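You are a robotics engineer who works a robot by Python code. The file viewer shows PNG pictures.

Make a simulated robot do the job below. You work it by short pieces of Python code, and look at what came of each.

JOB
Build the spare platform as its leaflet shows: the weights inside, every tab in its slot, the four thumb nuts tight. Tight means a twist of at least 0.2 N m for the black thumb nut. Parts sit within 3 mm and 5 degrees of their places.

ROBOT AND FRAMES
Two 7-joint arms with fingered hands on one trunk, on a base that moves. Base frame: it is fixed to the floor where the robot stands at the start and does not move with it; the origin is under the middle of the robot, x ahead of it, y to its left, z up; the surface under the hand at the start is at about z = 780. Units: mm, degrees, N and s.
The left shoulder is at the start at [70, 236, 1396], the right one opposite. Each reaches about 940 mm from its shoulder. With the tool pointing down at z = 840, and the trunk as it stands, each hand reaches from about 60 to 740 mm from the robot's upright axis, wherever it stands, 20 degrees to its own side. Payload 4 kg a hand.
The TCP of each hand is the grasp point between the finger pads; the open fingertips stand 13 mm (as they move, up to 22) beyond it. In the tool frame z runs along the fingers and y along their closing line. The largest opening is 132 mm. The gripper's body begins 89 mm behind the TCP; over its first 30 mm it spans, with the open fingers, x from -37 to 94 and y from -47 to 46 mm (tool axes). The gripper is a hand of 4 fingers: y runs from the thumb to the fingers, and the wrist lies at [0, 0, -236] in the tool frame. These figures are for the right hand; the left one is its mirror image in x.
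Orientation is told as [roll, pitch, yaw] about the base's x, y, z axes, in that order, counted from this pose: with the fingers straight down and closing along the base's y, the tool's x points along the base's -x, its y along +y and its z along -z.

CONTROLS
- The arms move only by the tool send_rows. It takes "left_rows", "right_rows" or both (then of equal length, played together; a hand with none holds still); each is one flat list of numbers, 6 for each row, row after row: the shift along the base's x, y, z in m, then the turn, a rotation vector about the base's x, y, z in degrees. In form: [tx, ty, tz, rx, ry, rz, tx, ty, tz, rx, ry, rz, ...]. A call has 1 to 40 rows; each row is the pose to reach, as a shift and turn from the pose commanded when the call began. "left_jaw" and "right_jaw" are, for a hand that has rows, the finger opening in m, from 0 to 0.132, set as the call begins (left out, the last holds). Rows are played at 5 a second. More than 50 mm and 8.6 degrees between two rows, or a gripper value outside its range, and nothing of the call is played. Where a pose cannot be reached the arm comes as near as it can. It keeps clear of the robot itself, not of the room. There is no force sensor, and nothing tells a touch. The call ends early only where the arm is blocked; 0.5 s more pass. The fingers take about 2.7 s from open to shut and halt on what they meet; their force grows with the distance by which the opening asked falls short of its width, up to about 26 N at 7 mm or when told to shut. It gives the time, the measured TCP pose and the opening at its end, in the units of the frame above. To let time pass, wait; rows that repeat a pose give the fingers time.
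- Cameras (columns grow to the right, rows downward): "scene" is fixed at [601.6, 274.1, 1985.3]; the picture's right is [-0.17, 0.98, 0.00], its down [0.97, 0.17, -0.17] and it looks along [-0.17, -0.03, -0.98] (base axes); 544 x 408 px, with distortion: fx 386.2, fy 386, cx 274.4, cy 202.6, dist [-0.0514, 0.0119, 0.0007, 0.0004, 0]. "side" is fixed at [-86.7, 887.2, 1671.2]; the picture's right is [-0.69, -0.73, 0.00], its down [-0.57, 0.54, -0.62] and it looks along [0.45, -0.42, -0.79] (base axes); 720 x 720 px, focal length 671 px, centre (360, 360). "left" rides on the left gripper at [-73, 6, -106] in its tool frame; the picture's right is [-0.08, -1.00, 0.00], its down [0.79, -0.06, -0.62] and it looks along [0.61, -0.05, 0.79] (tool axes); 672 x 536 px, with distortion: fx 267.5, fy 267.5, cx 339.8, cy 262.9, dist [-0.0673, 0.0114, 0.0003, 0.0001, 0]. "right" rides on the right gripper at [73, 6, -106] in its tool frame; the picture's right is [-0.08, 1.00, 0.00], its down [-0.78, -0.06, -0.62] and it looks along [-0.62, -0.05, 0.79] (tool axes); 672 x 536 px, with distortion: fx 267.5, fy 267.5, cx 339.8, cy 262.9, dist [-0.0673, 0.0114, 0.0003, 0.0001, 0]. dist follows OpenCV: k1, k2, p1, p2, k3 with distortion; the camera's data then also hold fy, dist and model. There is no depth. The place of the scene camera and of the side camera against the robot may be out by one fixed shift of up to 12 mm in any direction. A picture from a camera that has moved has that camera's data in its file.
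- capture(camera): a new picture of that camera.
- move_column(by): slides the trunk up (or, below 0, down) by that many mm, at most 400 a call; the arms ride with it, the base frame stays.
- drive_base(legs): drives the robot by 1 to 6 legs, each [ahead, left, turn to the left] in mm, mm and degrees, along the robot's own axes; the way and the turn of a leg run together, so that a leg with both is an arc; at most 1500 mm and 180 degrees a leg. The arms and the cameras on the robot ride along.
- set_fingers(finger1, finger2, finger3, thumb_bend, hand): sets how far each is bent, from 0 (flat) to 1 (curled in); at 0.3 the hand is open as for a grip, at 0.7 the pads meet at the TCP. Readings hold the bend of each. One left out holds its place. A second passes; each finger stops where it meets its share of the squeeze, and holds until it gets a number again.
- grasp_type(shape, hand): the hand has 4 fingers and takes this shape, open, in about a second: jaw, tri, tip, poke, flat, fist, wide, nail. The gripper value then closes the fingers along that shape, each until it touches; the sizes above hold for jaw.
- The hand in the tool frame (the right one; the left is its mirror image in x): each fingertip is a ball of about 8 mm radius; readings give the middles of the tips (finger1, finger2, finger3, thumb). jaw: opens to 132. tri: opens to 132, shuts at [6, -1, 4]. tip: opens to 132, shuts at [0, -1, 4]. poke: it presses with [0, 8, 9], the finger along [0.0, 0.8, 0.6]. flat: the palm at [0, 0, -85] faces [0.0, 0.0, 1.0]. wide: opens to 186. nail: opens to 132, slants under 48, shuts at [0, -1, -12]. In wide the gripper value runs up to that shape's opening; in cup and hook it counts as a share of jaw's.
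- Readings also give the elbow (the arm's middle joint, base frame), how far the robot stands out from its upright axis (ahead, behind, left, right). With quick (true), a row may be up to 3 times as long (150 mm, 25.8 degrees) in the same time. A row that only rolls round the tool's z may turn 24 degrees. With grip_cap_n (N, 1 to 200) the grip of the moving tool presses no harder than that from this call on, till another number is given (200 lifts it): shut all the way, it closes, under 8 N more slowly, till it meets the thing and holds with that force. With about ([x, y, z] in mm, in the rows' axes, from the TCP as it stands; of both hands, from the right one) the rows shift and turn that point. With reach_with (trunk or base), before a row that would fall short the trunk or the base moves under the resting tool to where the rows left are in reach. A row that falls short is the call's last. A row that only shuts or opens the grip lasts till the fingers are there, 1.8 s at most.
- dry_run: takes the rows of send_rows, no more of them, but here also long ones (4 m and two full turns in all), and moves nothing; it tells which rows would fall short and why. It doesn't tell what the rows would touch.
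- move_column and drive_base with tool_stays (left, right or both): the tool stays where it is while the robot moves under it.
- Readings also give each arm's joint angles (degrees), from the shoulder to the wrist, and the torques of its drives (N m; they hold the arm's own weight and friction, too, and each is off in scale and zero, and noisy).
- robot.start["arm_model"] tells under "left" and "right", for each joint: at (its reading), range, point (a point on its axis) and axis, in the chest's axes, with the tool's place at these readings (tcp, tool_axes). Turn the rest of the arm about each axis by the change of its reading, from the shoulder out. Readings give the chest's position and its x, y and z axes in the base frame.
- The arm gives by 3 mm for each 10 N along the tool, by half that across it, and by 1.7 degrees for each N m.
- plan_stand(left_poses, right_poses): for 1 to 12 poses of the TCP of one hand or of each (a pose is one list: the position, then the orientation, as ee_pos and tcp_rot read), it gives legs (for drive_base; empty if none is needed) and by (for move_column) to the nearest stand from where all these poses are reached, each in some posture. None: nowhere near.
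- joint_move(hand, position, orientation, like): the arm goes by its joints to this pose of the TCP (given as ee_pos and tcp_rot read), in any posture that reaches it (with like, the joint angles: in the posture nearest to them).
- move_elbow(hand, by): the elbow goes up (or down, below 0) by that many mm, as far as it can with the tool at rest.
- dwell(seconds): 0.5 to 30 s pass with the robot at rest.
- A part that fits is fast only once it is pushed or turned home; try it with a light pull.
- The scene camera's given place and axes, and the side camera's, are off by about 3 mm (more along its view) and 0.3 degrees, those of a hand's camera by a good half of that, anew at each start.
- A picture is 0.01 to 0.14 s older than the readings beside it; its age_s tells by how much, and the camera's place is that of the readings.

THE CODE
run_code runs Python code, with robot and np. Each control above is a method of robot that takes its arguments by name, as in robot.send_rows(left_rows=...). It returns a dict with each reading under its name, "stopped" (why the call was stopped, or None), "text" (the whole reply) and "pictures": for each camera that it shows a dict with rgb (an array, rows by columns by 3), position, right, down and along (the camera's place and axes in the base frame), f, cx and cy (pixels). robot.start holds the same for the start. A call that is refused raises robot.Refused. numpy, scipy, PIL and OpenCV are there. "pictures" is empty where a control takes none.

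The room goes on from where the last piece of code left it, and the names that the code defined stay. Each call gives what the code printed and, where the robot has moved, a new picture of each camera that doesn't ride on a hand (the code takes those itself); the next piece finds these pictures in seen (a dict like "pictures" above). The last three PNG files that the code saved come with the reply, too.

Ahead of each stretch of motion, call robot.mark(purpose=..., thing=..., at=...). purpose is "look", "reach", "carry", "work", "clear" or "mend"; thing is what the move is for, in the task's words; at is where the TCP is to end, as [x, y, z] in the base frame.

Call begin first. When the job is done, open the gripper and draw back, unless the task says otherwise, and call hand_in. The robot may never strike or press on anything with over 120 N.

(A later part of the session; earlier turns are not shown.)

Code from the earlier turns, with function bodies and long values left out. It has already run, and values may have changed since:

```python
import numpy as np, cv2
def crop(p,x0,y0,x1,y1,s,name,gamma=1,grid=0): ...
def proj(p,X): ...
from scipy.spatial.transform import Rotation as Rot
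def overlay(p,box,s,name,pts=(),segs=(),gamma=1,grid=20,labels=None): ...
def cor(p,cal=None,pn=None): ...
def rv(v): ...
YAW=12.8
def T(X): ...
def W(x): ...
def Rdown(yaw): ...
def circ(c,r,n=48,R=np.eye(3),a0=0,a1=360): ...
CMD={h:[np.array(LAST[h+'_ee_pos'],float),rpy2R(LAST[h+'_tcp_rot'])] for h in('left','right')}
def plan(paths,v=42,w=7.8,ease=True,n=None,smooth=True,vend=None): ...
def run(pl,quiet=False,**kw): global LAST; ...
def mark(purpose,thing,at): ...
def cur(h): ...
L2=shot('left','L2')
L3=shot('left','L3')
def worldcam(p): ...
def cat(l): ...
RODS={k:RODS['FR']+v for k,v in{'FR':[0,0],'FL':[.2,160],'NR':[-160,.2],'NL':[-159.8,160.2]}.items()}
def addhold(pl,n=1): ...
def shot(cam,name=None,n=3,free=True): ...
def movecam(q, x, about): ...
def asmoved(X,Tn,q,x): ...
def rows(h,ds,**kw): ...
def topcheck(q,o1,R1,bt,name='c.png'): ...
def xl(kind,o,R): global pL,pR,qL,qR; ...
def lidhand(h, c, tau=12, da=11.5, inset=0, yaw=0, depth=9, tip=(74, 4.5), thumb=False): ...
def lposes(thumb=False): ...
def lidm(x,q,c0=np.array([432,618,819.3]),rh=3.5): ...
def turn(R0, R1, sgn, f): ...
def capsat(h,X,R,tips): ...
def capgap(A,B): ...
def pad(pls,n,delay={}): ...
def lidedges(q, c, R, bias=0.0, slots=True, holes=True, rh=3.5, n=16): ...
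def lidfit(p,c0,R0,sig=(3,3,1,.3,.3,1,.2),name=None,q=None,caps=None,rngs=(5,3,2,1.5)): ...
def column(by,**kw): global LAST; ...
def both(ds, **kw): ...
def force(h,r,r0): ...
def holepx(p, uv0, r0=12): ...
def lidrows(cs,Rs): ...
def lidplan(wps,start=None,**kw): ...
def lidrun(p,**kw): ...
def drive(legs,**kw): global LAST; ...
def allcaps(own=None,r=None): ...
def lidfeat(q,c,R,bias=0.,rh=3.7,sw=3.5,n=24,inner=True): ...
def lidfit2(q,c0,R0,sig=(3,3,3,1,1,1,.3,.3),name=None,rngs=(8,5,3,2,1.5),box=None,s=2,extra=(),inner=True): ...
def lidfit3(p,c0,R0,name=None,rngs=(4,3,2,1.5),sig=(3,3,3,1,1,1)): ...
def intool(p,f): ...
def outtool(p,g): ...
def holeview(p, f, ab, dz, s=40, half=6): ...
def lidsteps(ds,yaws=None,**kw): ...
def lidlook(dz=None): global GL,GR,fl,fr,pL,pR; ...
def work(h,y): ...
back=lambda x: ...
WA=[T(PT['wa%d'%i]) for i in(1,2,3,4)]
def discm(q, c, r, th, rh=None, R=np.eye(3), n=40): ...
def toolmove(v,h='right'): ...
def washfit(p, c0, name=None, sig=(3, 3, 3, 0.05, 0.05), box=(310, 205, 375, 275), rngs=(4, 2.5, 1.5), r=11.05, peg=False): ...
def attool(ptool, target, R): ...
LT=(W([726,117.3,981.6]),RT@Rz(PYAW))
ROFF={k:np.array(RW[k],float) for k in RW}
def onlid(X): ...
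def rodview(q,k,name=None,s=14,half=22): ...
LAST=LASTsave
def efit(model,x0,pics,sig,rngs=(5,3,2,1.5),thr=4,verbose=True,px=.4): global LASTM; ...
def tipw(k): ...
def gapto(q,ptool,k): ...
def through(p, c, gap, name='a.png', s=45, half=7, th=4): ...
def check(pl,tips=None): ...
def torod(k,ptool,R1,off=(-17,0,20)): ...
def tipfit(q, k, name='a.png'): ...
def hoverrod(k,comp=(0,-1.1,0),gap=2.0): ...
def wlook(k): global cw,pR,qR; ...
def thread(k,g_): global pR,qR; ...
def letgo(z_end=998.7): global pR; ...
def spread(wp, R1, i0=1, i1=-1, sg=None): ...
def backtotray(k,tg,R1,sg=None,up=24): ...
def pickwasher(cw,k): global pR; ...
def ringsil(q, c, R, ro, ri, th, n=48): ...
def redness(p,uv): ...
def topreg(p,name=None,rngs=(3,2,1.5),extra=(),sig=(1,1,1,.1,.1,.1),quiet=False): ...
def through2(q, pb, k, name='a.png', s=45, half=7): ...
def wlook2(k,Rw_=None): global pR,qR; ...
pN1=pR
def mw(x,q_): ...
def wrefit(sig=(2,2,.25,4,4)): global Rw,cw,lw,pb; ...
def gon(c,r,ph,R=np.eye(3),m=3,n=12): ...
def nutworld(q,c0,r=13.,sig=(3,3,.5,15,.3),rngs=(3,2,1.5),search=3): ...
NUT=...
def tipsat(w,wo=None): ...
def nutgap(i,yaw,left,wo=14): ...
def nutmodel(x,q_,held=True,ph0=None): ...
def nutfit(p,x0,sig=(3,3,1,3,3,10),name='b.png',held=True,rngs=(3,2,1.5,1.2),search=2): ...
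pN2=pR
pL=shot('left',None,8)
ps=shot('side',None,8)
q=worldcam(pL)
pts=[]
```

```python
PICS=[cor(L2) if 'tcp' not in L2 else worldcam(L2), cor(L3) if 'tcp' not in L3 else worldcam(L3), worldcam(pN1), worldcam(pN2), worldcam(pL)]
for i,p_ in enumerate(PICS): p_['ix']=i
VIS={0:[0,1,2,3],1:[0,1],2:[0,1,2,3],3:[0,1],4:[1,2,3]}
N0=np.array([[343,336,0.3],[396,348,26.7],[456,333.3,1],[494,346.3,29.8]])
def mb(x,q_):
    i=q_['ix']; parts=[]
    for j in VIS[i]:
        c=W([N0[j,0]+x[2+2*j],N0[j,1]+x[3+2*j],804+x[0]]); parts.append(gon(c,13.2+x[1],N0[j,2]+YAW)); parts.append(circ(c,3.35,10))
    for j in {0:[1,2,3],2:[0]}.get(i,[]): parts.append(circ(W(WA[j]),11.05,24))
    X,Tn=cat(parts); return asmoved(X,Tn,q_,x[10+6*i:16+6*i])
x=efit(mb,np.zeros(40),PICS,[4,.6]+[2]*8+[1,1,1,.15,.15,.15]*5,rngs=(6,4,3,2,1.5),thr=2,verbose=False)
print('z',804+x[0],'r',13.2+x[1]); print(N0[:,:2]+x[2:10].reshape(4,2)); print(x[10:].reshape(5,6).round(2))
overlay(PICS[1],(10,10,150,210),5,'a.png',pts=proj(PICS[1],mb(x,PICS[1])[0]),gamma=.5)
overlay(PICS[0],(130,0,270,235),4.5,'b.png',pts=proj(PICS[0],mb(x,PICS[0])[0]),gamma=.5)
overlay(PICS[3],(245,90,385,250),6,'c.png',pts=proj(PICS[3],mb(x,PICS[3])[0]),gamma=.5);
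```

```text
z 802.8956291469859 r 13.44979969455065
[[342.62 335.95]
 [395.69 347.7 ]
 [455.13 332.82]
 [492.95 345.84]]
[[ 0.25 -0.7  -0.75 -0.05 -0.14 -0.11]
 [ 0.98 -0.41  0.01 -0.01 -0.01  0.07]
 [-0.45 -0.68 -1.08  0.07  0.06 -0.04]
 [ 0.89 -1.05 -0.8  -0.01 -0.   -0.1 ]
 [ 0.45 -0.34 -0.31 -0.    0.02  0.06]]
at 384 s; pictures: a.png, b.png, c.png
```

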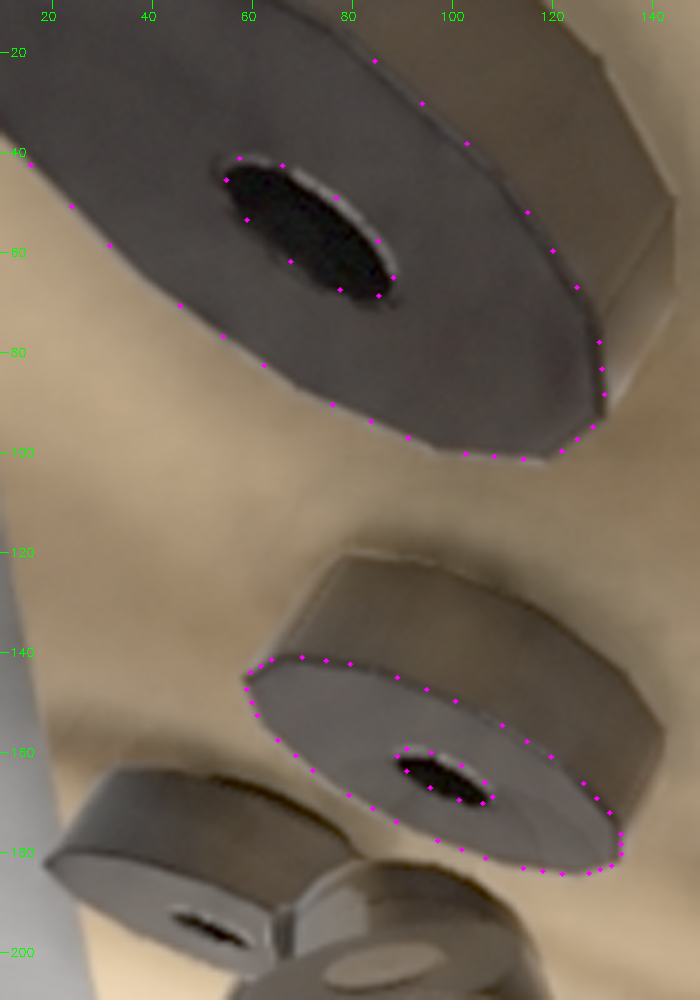

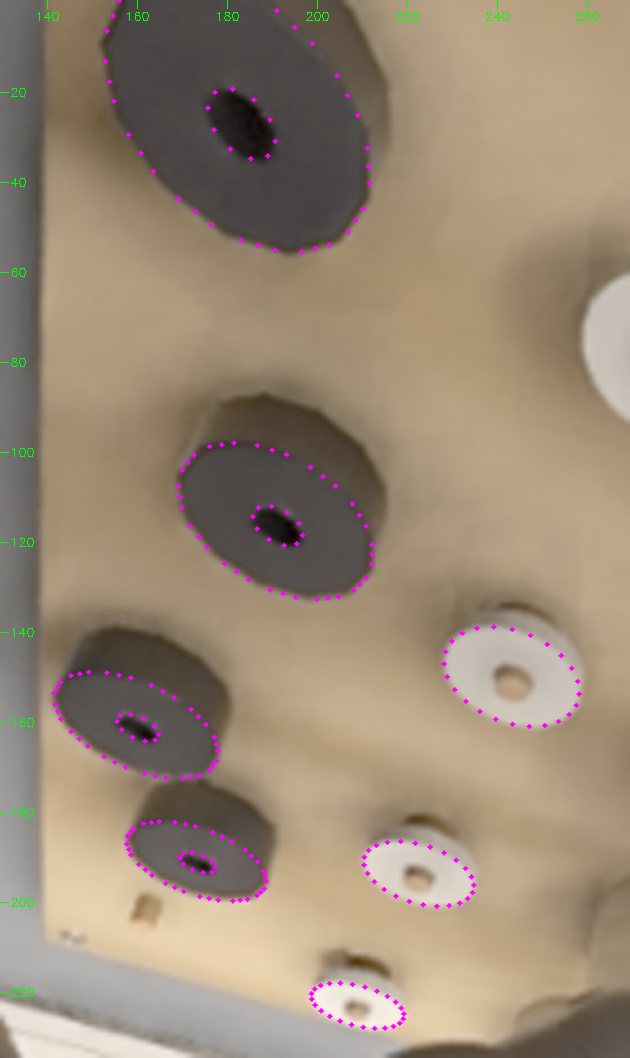

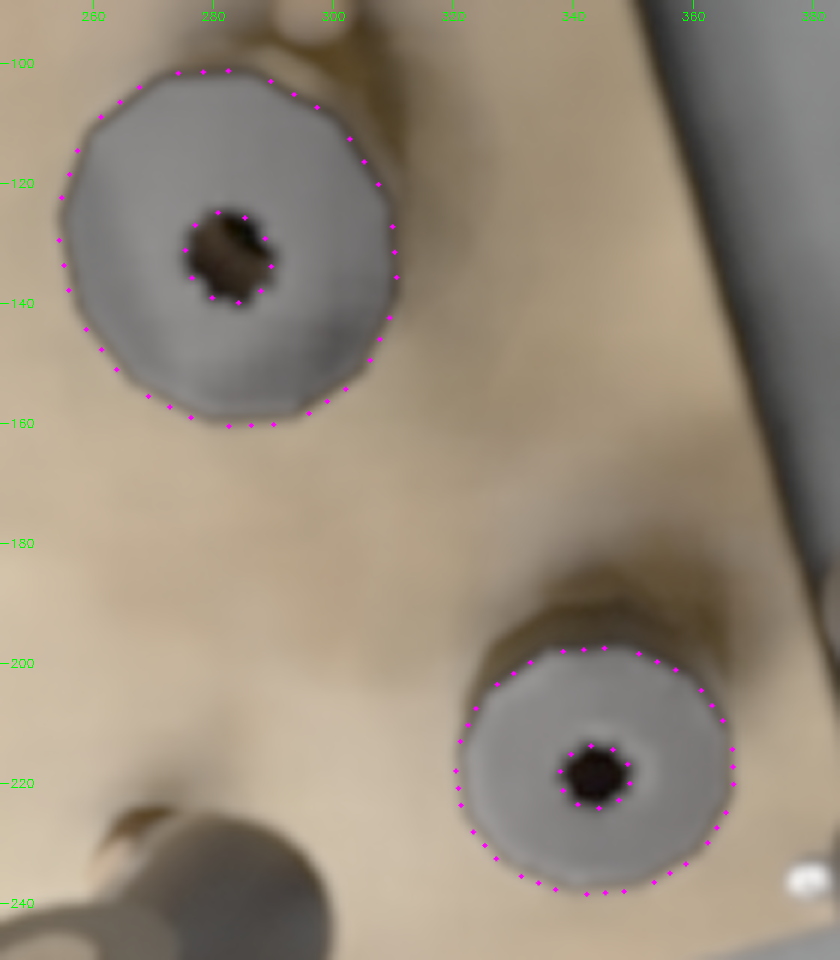

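```python
NUT=[(np.r_[N0[j,:2]+x[2+2*j:4+2*j],802.9],N0[j,2]) for j in range(4)]
q=movecam(PICS[1],x[16:22],None); pts=[]
for j in(1,2):
    c_,ph=NUT[j]; pts+=[proj(q,gon(W(c_-[0,0,10]),13.46,ph+YAW,m=2)[0]),proj(q,circ(W(c_-[0,0,14.5]),6,16)[0])]
overlay(q,(10,105,150,205),8,'a.png',pts=np.vstack(pts),gamma=.5)
crop(q,10,105,150,205,8,'b.png',.5,20);
```

```text
at 384 s; pictures: a.png, b.png
```

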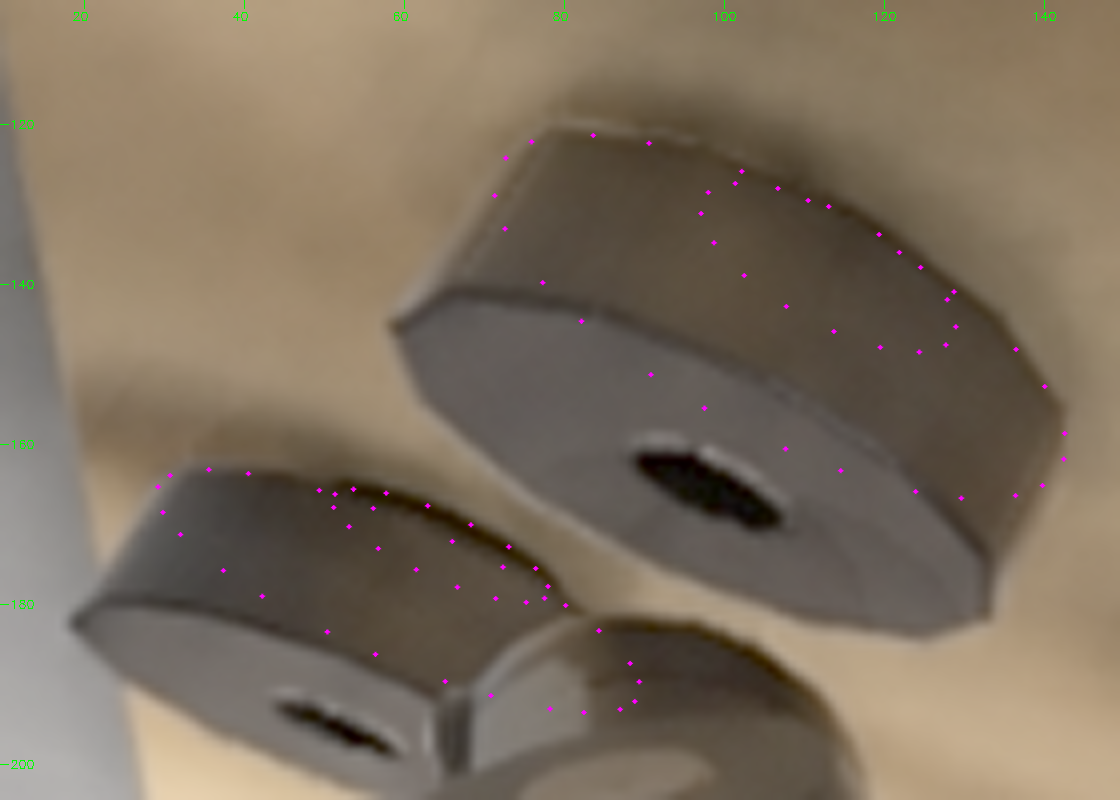

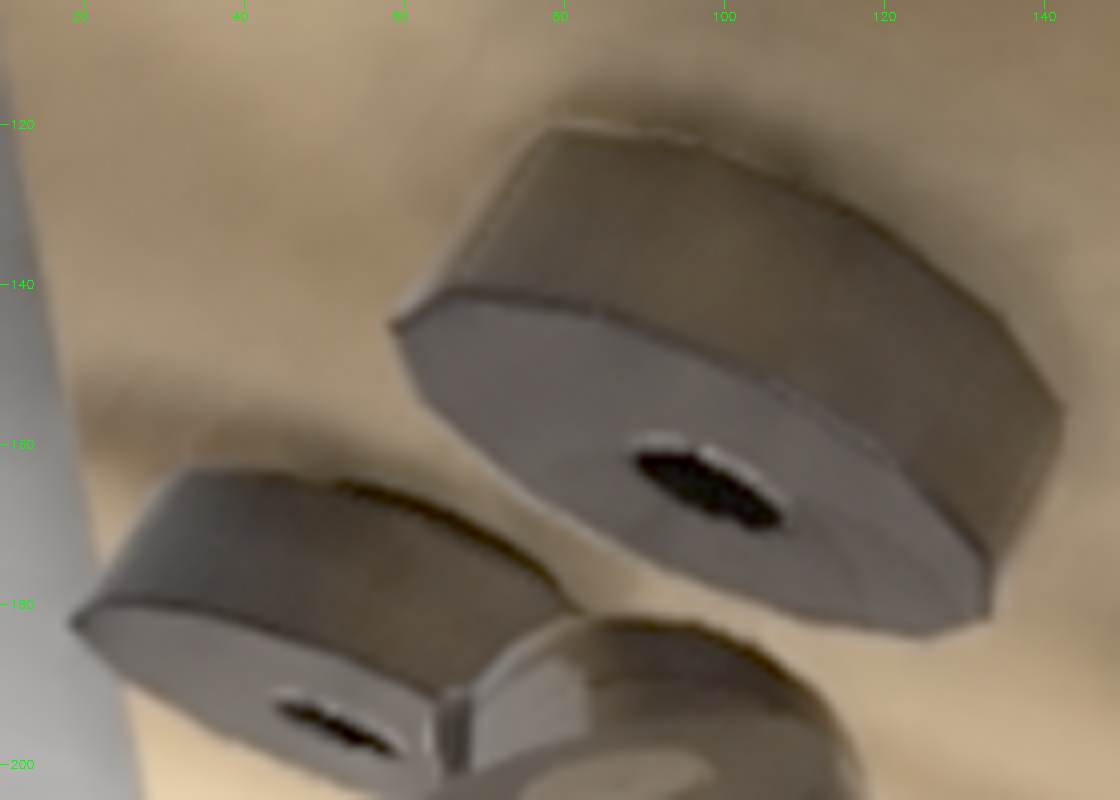

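```python
def nutmodel(x,q_,held=True,ph0=None):
    R=rv([x[3],x[4],0]); c=x[:3]; X,Tn=gon(c,13.46,x[5],R); L,_=gon([0,0,0],13.46,x[5] if ph0 is None else ph0); a=np.degrees(np.arctan2(L[:,1],L[:,0]))
    ok=(np.abs(np.abs(a)-90)>35) if held else np.ones(len(X),bool)
    Xb,_=gon(c+R@[0,0,10.1],13.46,x[5],R); okb=(np.abs(a)<55)
    Xh,Th=circ(c,3.35,16,R)
    return np.vstack([X[ok],Xb[okb],Xh]),np.vstack([Tn[ok],Tn[okb],Th])
xn=nutfit(pN2,np.r_[-3,1.2,29.4,0,0,15],sig=(3,3,.4,.05,.05,10),held=False,search=0)
d=toolmove([xn[0]+.2,xn[1]+.9,26.6]); print(d); d+=[0,-.5,0]
r=rows('right',[d*[.6,.6,.2],d*[1,1,.5],d*[1,1,.78],d*[1,1,.94],d,d])
pR=shot('right',None,8); xn=nutfit(pR,[0,-.5,2.8,0,0,15],sig=(3,3,.6,.05,.05,10),held=False); print(T(pR['tcp']))
```

```text
nut in tool [-2.96  1.16 29.52] lean [0. 0.] corner 15.2 n 60 med 0.24
[ -3.2   -1.27 -26.6 ]
right t 386.0 at [338.28 334.36 806.7 ] err [-1.94  3.32  0.3 ] [-0.07  0.12 -0.1 ] w 39.5
    q [64.8, 2.1, -128.1, 91.1, -51.3, -25.8, -56.6] tau [14.79, -1.37, 5.72, 5.2, -0.16, 0.01, 0.01] elb [ 485.  149. 1289.]
nut in tool [ 0.83 -2.32  2.89] lean [0. 0.] corner 15.6 n 61 med 0.22
[339.11 334.88 806.39]
at 386 s; pictures: scene, side, b.png
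```

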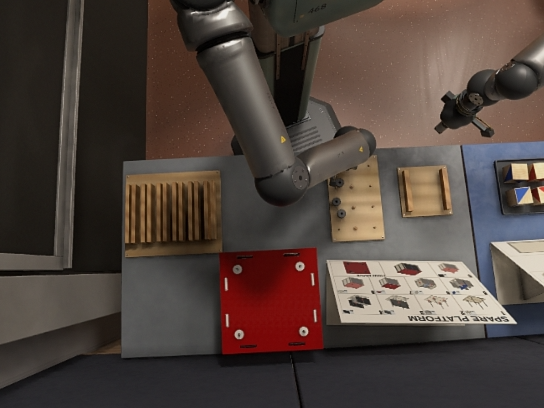

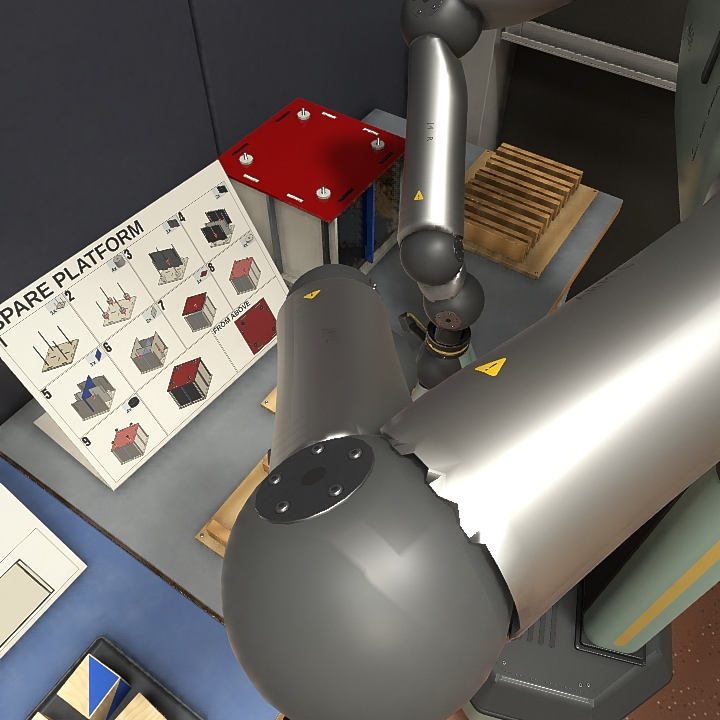

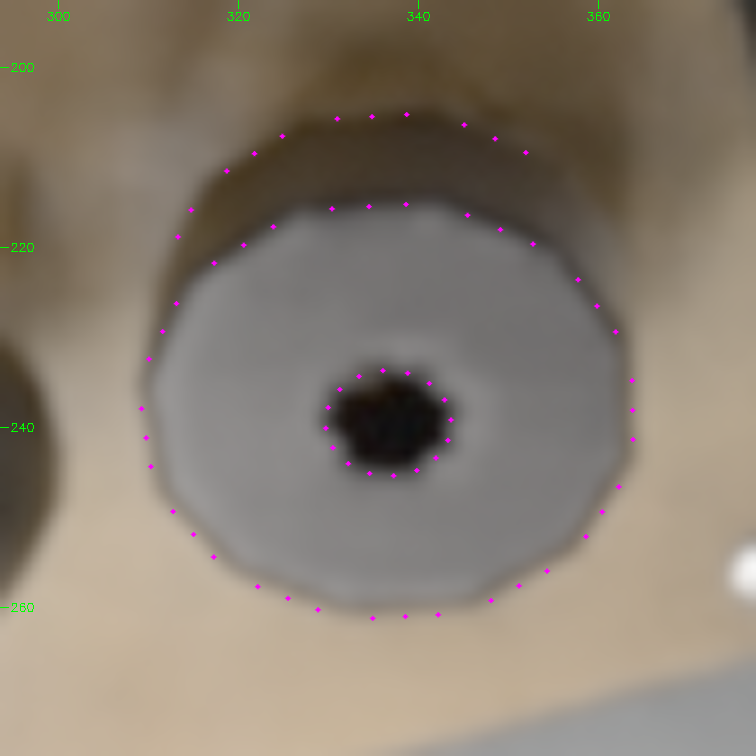

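```python
d=toolmove([.6,-1.2,.9])
r=rows('right',[d,d,d,d,d],right_jaw=0.014,grip_cap_n=15); print(r['right_fingertips'])
pR=shot('right',None,8); xn=nutfit(pR,[0,-.5,2.2,0,0,15],sig=(3,3,.6,2,2,10),name='a.png'); print(T(pR['tcp']))
```

```text
right t 387.5 at [340.34 337.08 805.2 ] err [-0.78  5.03 -0.3 ] [ 0.03  0.1  -0.1 ] w 19.1
    q [64.6, 1.9, -128.0, 90.5, -51.0, -25.8, -56.9] tau [13.46, 0.18, 4.3, 6.07, -1.08, 0.54, 0.03] elb [ 484.  153. 1288.]
[[23.8, 10.5, 3.6], [0.0, 21.9, 6.3], [-22.9, 8.8, 3.5], [-0.2, -16.4, 2.0]]
nut in tool [-0.21  2.85  1.78] lean [6.2 1.2] corner 11.4 n 48 med 0.23
[341.06 338.17 805.34]
at 387 s; pictures: scene, side, a.png
```

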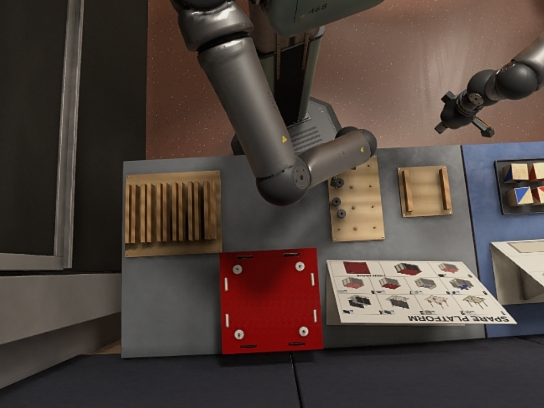

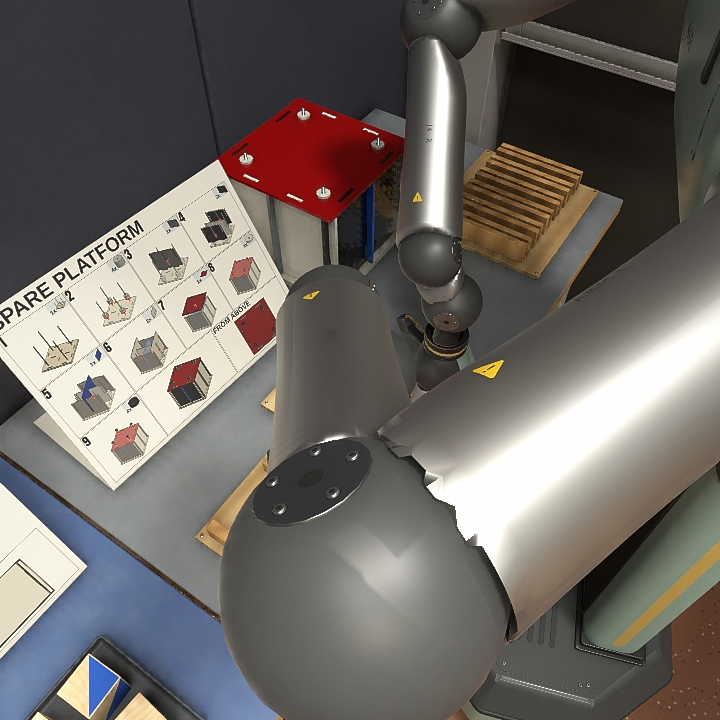

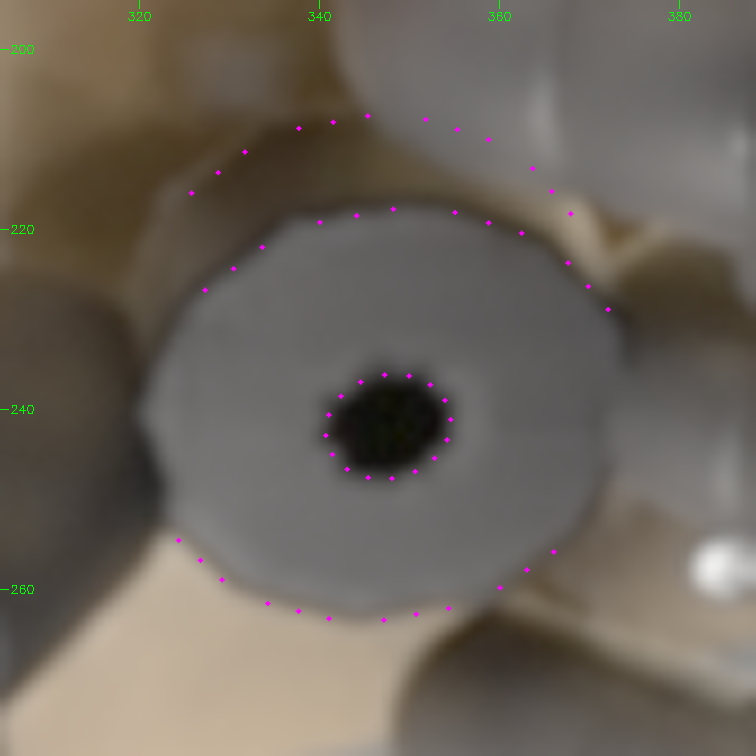

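```python
mark('carry','black thumb nut',np.r_[RODS['NL'],1012])
e=toolmove([0,-1.0,0])
r=rows('right',[e+(0,0,2),e+(0,0,6),e+(0,0,12),e+(0,0,20),e+(0,0,28)]); print(r['right_fingertips'])
pR=shot('right',None,8); xn=nutfit(pR,xn,sig=(3,3,.6,5,5,10))
```

```text
right t 389.0 at [340.27 335.86 832.3 ] err [-1.11  2.85 -1.2 ] [-0.07  0.12 -0.1 ] w 16.1
    q [67.4, 3.0, -126.1, 95.6, -54.6, -25.9, -53.5] tau [14.75, -0.71, 6.2, 4.44, -0.1, 0.16, 0.01] elb [ 492.  148. 1302.]
[[22.8, 10.0, 4.1], [0.0, 21.9, 6.3], [-22.8, 9.4, 2.2], [-0.8, -17.1, 3.2]]
nut in tool [0.81 3.41 1.08] lean [7.1 2.1] corner 11.9 n 44 med 0.18
at 389 s; pictures: scene, side, b.png
```

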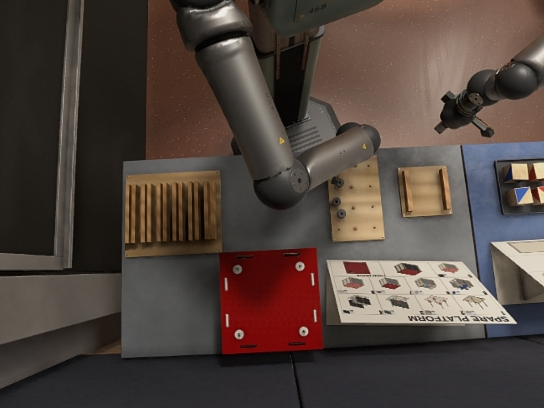

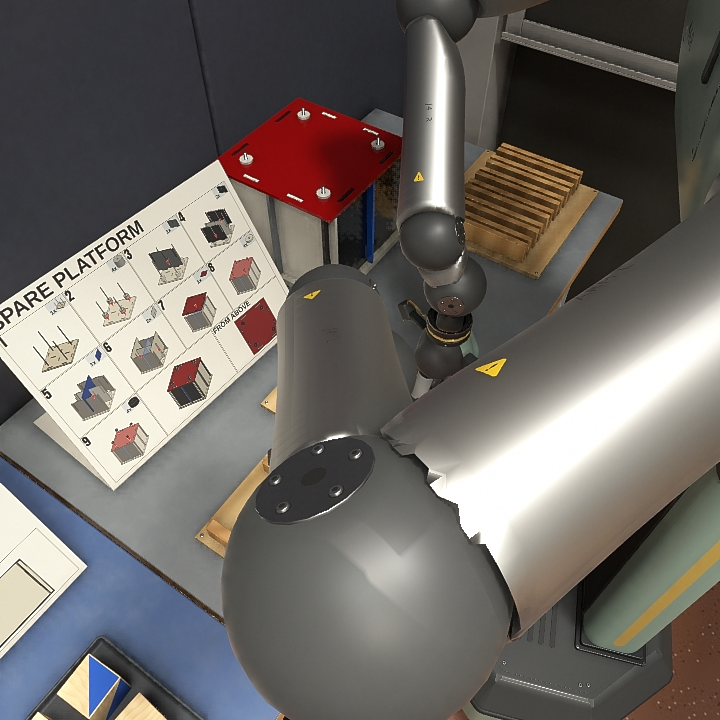

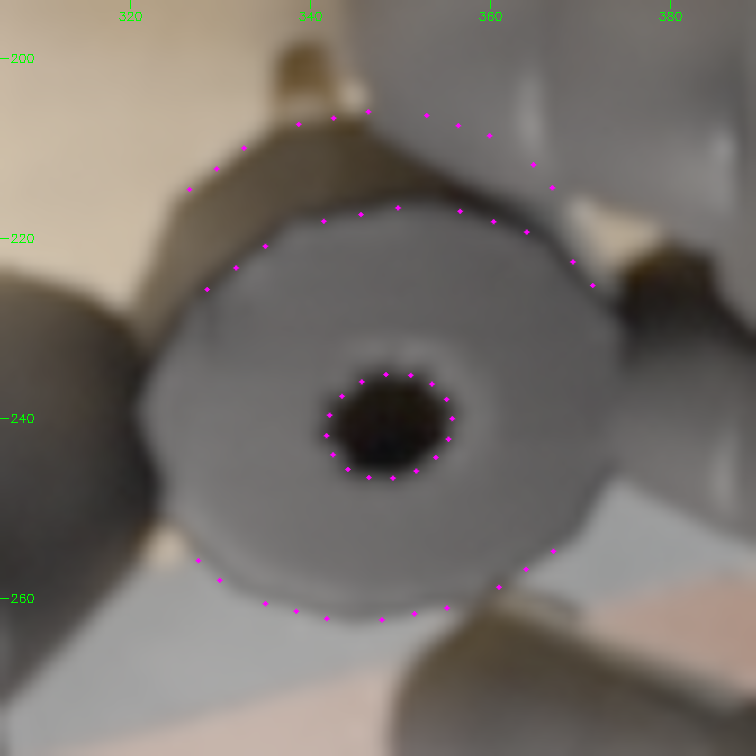

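```python
def nutpose(xn):
    Rw=rv([xn[3],xn[4],0]); return Rw,xn[:3]+Rw@[0,0,14]
def torod2(k,pb,R1,h=33,sg=None):
    c=cur('right'); xa=attool(pb,T(tipw(k))+[0,0,h],R1)-[-.7,3.0,0]
    wp=[(c+[5,-12,70],None)]
    if k=='FL': wp+=[((555,280,1025),None),((640,215,1056),None),((740,198,1058),None)]
    if k=='FR': wp+=[((540,260,1020),None),((630,160,1056),None),((740,62,1058),None)]
    if k=='NR': wp+=[((510,240,1010),None),((585,90,1050),None)]
    if k=='NL': wp+=[((510,270,1015),None),((590,212,1052),None)]
    wp+=[(xa,R1)]
    return addhold(plan({'right':spread(wp,R1,0,-1,sg)}),1)
Rw,pb=nutpose(xn); R1=Rdown(222)@Rw.T
pl=torod2('NL',pb,R1); check(pl)
```

```text
14 every row is in reach leaflet 114 box/rods [156, 155, 156, 147, 135, 120, 87, 63, 50, 55, 42, 36, 34, 34]
at 389 s; pictures: scene, side
```

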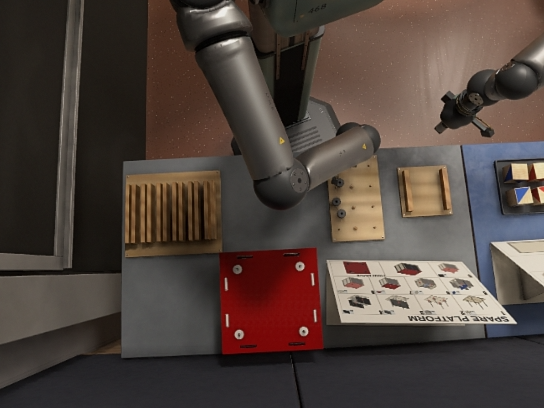

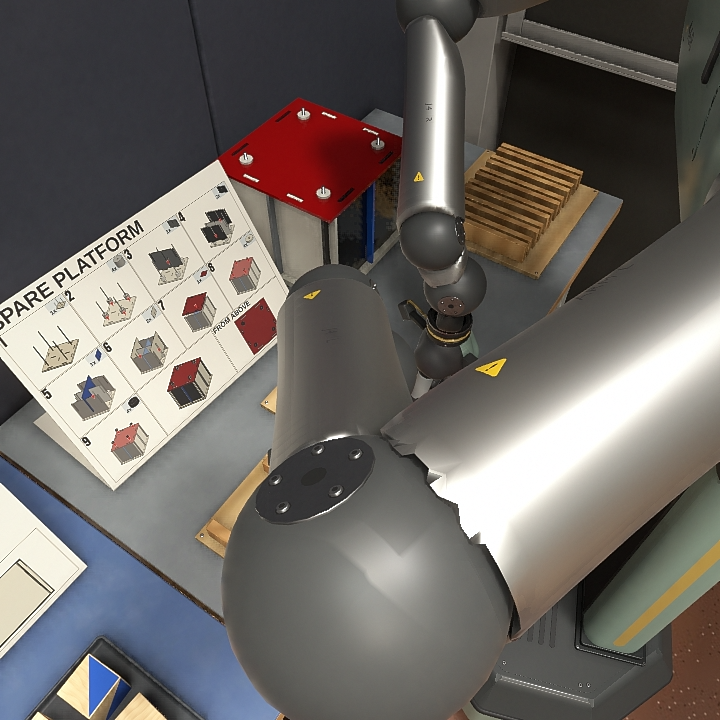

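```python
r=run(pl); print(r['right_fingertips'])
pR=shot('right',None,8); xn=nutfit(pR,xn,sig=(3,3,.4,4,4,10),search=0); qR=topreg(pR,'c.png'); rodview(qR,'NL','a.png',16)
Rw,pb=nutpose(xn); print('to go',gapto(qR,pb,'NL'),'axis',T(qR['Rt']@Rw[:,2]))
```

```text
right t 392.7 at [ 642.97  199.92 1046.1 ] err [-0.87  3.45 -0.48] [-0.02 -0.03 -0.07] w 16.1
    q [102.7, 29.1, -127.0, 95.7, -64.7, 4.1, -137.7] tau [19.89, 0.33, 7.26, 0.03, -0.29, -0.14, 0.03] elb [ 542.    3. 1502.]
[[22.5, 11.8, 3.6], [0.1, 19.7, 6.1], [-23.0, 11.2, 4.1], [0.5, -18.9, 3.9]]
nut in tool [1.11 1.26 1.34] lean [3.4 1.5] corner 12.6 n 46 med 0.27
reg [ 0.27 -0.17  0.57 -0.11 -0.    0.07] n 86 med 0.23 tcp [ 644.36  201.   1046.8 ]
to go [ -0.51  -2.49 -32.72] axis [ 0.03 -0.06 -1.  ]
at 393 s; pictures: scene, side, b.png, c.png, a.png
```

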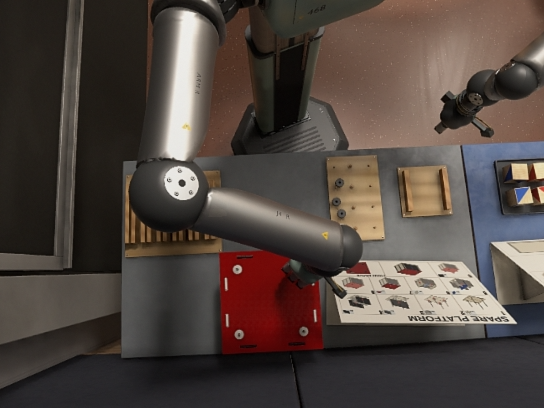

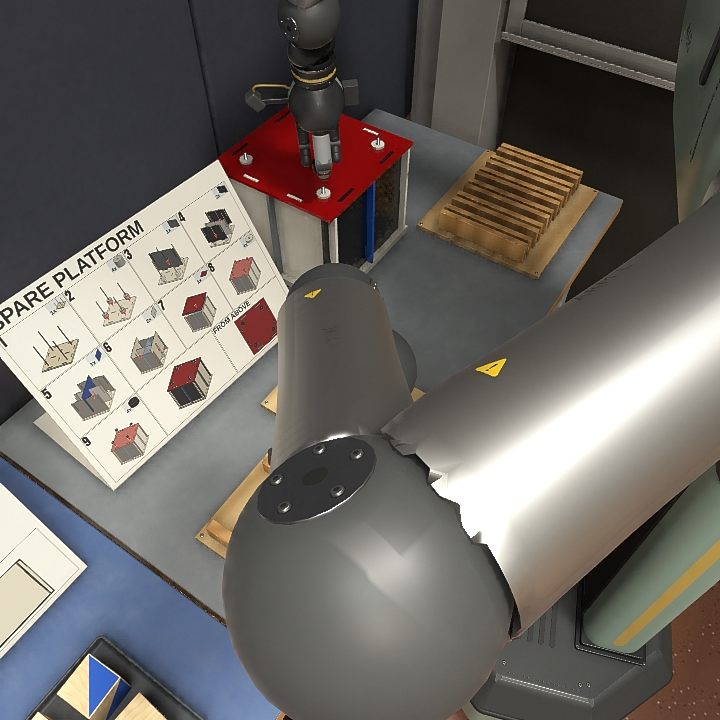

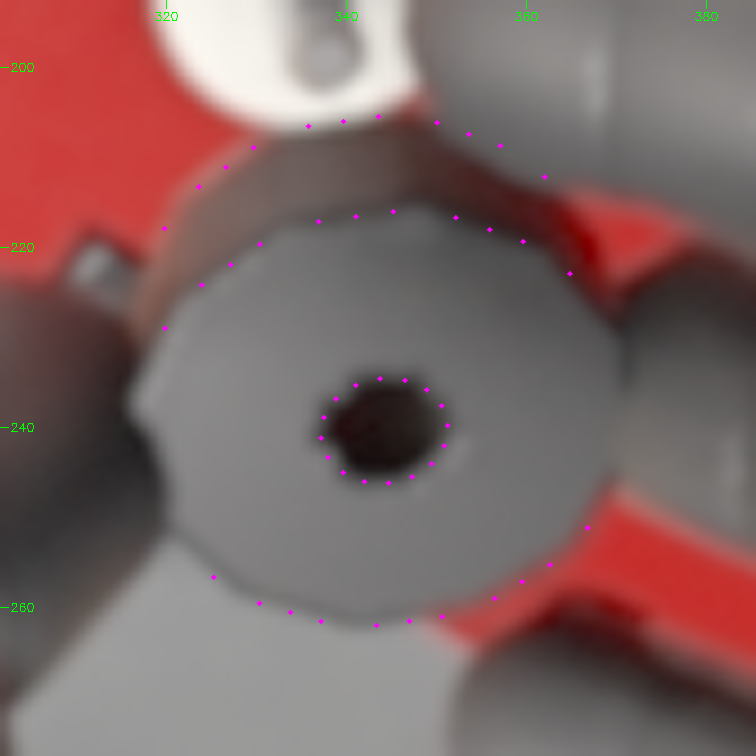

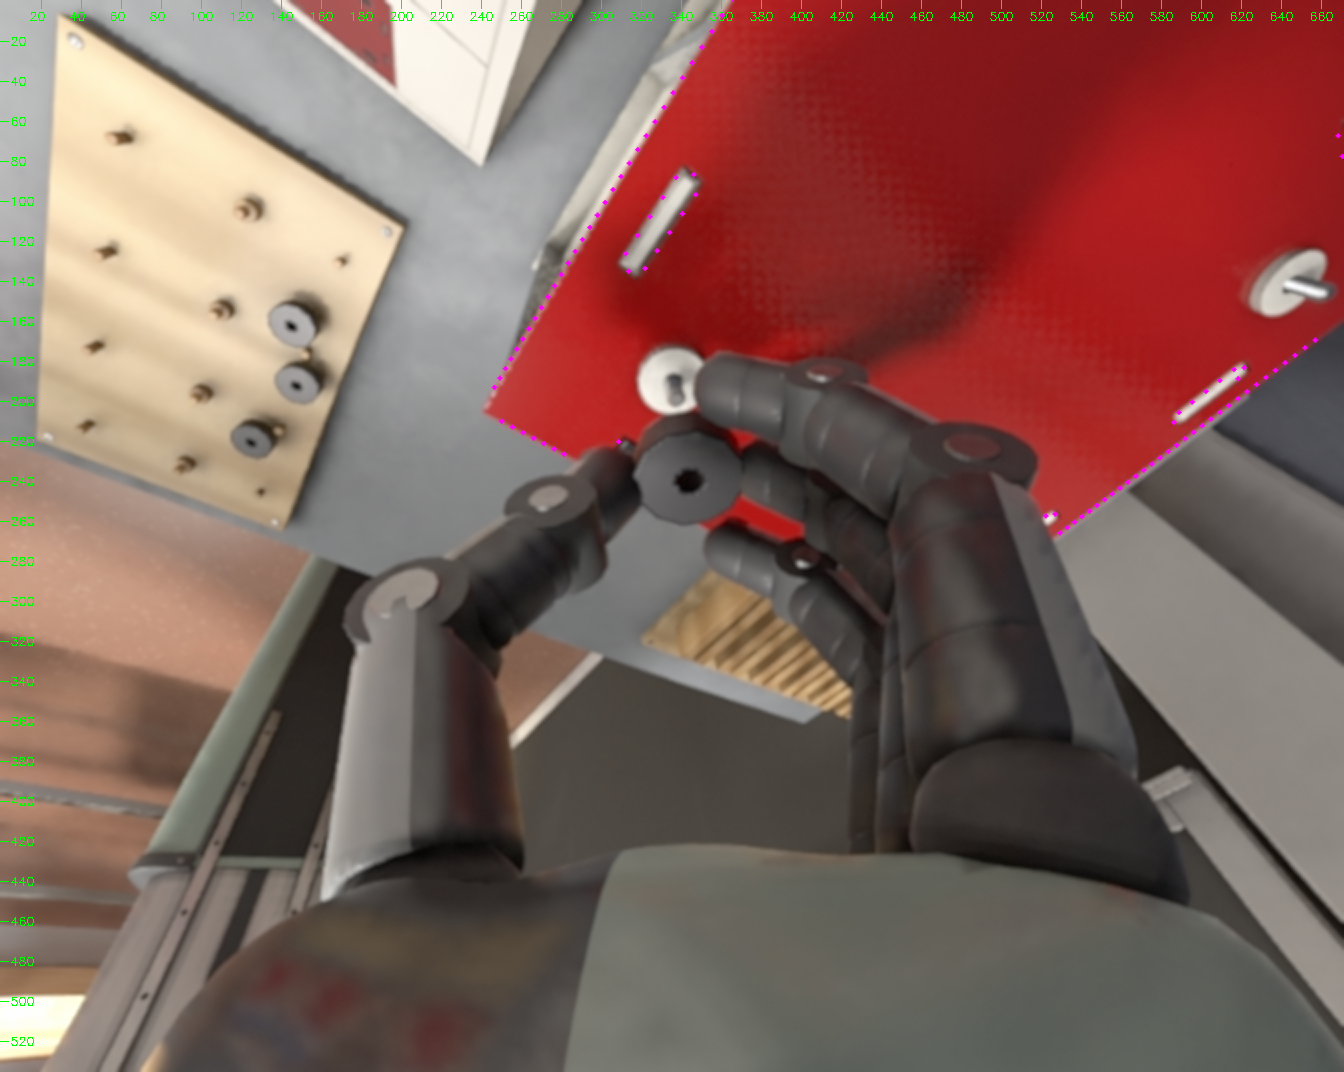

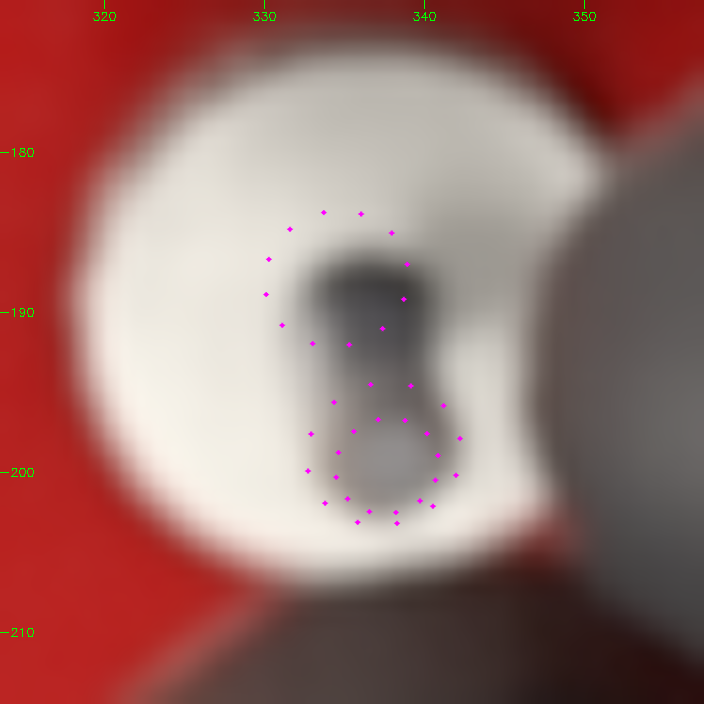

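```python
def nutgo(k,gap,comp=(0,0,0),level=1.,fr=(.2,.5,.78,.94,1,1),**kw):
    # shift (and level) so that the nut's hub is gap over the rod's tip
    Rw,pb=nutpose(xn); ax=qR['Rt']@Rw[:,2]; w=np.cross(ax,[0,0,-1])*level; d=W(gapto(qR,pb,k)+[0,0,gap]+np.asarray(comp))
    X0,R0=CMD['right']; c=X0+R0@pb; X=[];Rr=[]
    for f in fr:
        g=min(1,f*1.6); dR=Rot.from_rotvec(w*g).as_matrix(); X.append(c+d*[g,g,f]+dR@(X0-c)); Rr.append(dR@R0)
    print('move',T(d),'level',np.round(np.degrees(T(w)),1)); return run({'right':(np.array(X),np.array(Rr))},**kw)
def nutlook(k,sig=(3,3,.4,3,3,10),search=0,name='b.png'):
    global pR,qR,xn
    pR=shot('right',None,8); xn=nutfit(pR,xn,sig=sig,search=search,name=name); qR=topreg(pR); Rw,pb=nutpose(xn); g=gapto(qR,pb,k)
    print('to go',g,'axis',np.round(np.degrees(T(qR['Rt']@Rw[:,2])[:2]),1),LAST['right_fingertips']); return g
nutgo('NL',2.5,comp=(0,-.2,0)); g_=nutlook('NL')
```

```text
move [ -0.51  -2.69 -30.22] level [3.3 2.  0. ]
right t 394.0 at [ 642.47  197.26 1015.7 ] err [-1.38  4.36 -0.77] [-0.13  0.32 -0.09] w 16.1
    q [99.2, 31.2, -127.4, 93.6, -60.3, 4.2, -141.2] tau [20.23, 1.71, 6.47, 0.67, -0.08, -0.07, 0.03] elb [ 544.  -10. 1479.]
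nut in tool [1.14 1.15 1.37] lean [2.1 2.1] corner 11.2 n 45 med 0.29
reg [ 1.54 -0.38  1.43  0.03  0.01 -0.34] n 74 med 0.35 tcp [ 644.24  197.84 1017.07]
to go [-0.07 -0.15 -2.83] axis [ 1.  -0.5] [[22.5, 11.8, 3.6], [0.1, 19.7, 6.1], [-23.0, 11.2, 4.1], [0.5, -18.9, 3.9]]
at 394 s; pictures: scene, side, b.png
```

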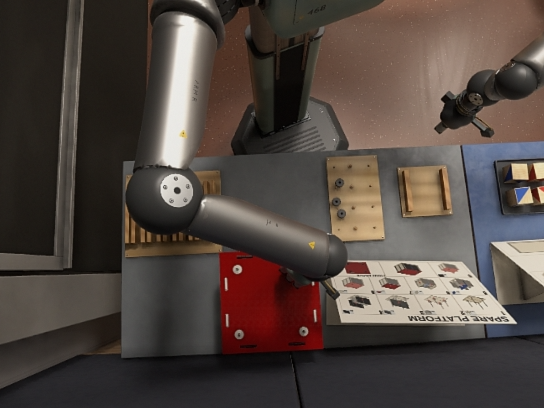

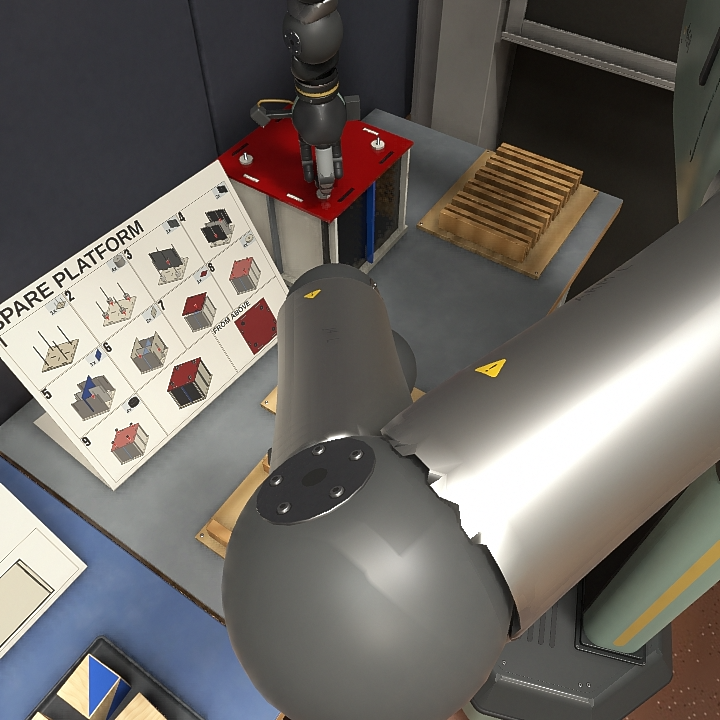

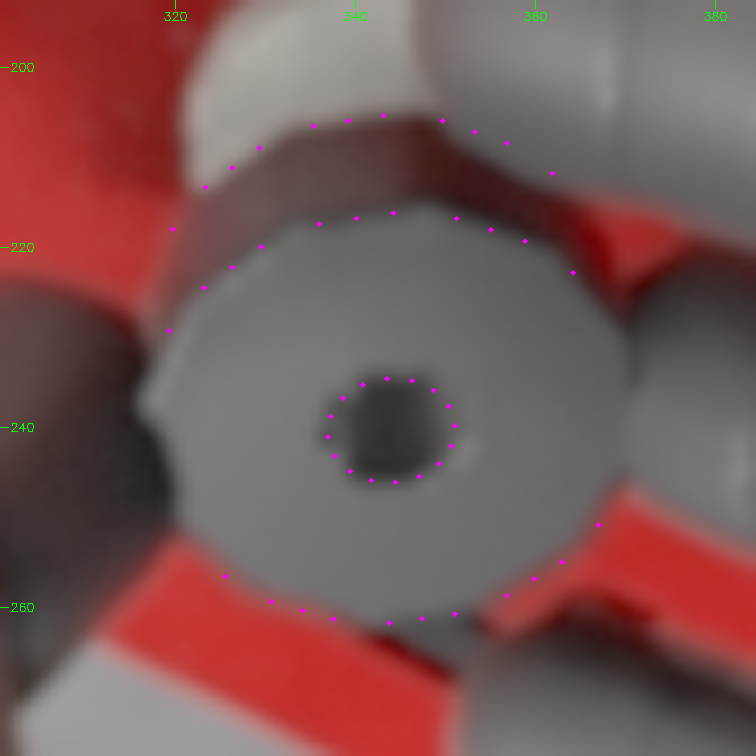

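```python
qR=topreg(pR,'c.png',rngs=(4,3,2,1.5,1.2)); k='NL'; base=LT[0]+LT[1]@[*ROFF[k],4]
overlay(qR,(305,175,375,245),11,'a.png',pts=proj(qR,circ(base,11.05,60)[0]),gamma=.7); print(gapto(qR,nutpose(xn)[1],k))
```

```text
reg [ 1.64 -0.42  1.47  0.04  0.03 -0.33] n 72 med 0.26 tcp [ 644.32  197.81 1017.12]
[-0.14 -0.12 -2.88]
at 394 s; pictures: c.png, a.png
```

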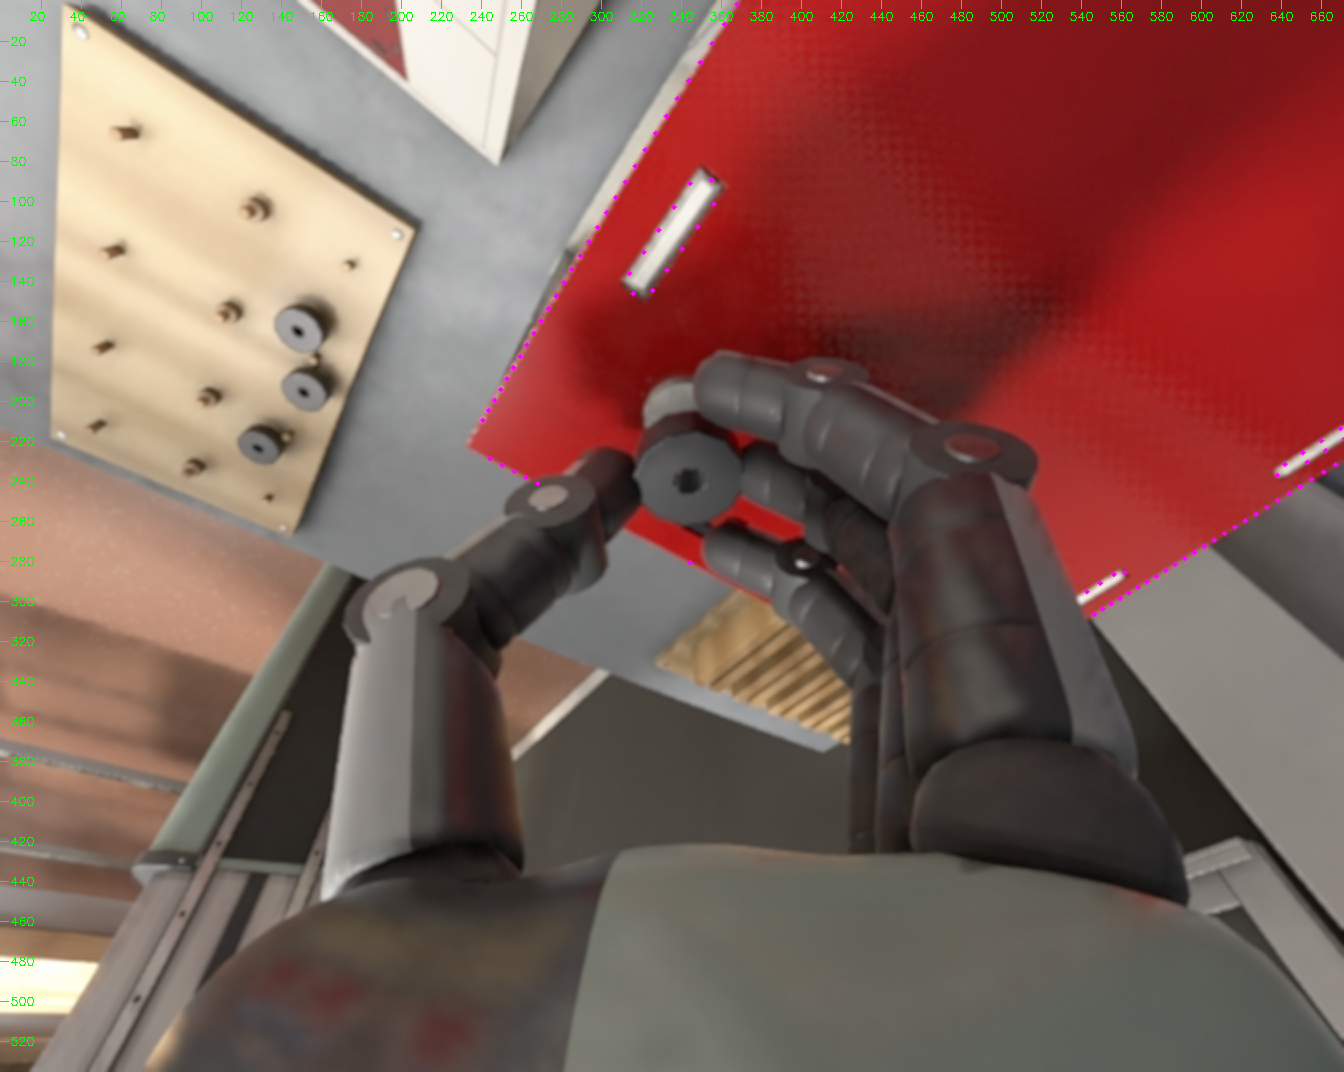

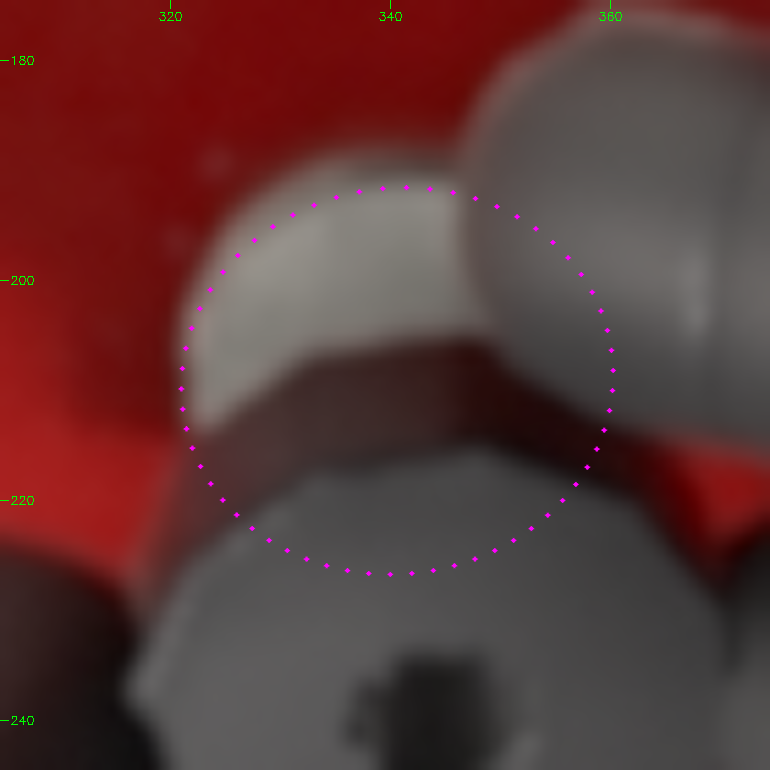

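```python
d=np.array([.1,0,0])
rows('right',[d+[0,0,-1.5],d+[0,0,-3],d+[0,0,-4.3],d+[0,0,-5.2],d+[0,0,-5.2]]); g_=nutlook('NL')
```

```text
right t 395.1 at [ 643.91  195.91 1011.3 ] err [-0.04  3.    0.03] [-0.13  0.32 -0.09] w 16.1
    q [98.6, 31.1, -127.6, 93.0, -59.9, 4.0, -141.4] tau [20.19, 0.38, 6.12, 0.15, -0.3, -0.07, 0.03] elb [ 544.   -8. 1474.]
nut in tool [1.04 1.07 1.3 ] lean [2.3 4.2] corner 11.4 n 42 med 0.23
reg [ 0.81  0.15  1.12  0.04  0.04 -0.22] n 84 med 0.2 tcp [ 644.77  197.43 1012.37]
to go [-0.81 -0.1   1.78] axis [2.4 1. ] [[22.5, 11.8, 3.6], [0.1, 19.7, 6.1], [-23.0, 11.2, 4.1], [0.5, -18.9, 3.9]]
at 395 s; pictures: scene, side, b.png
```

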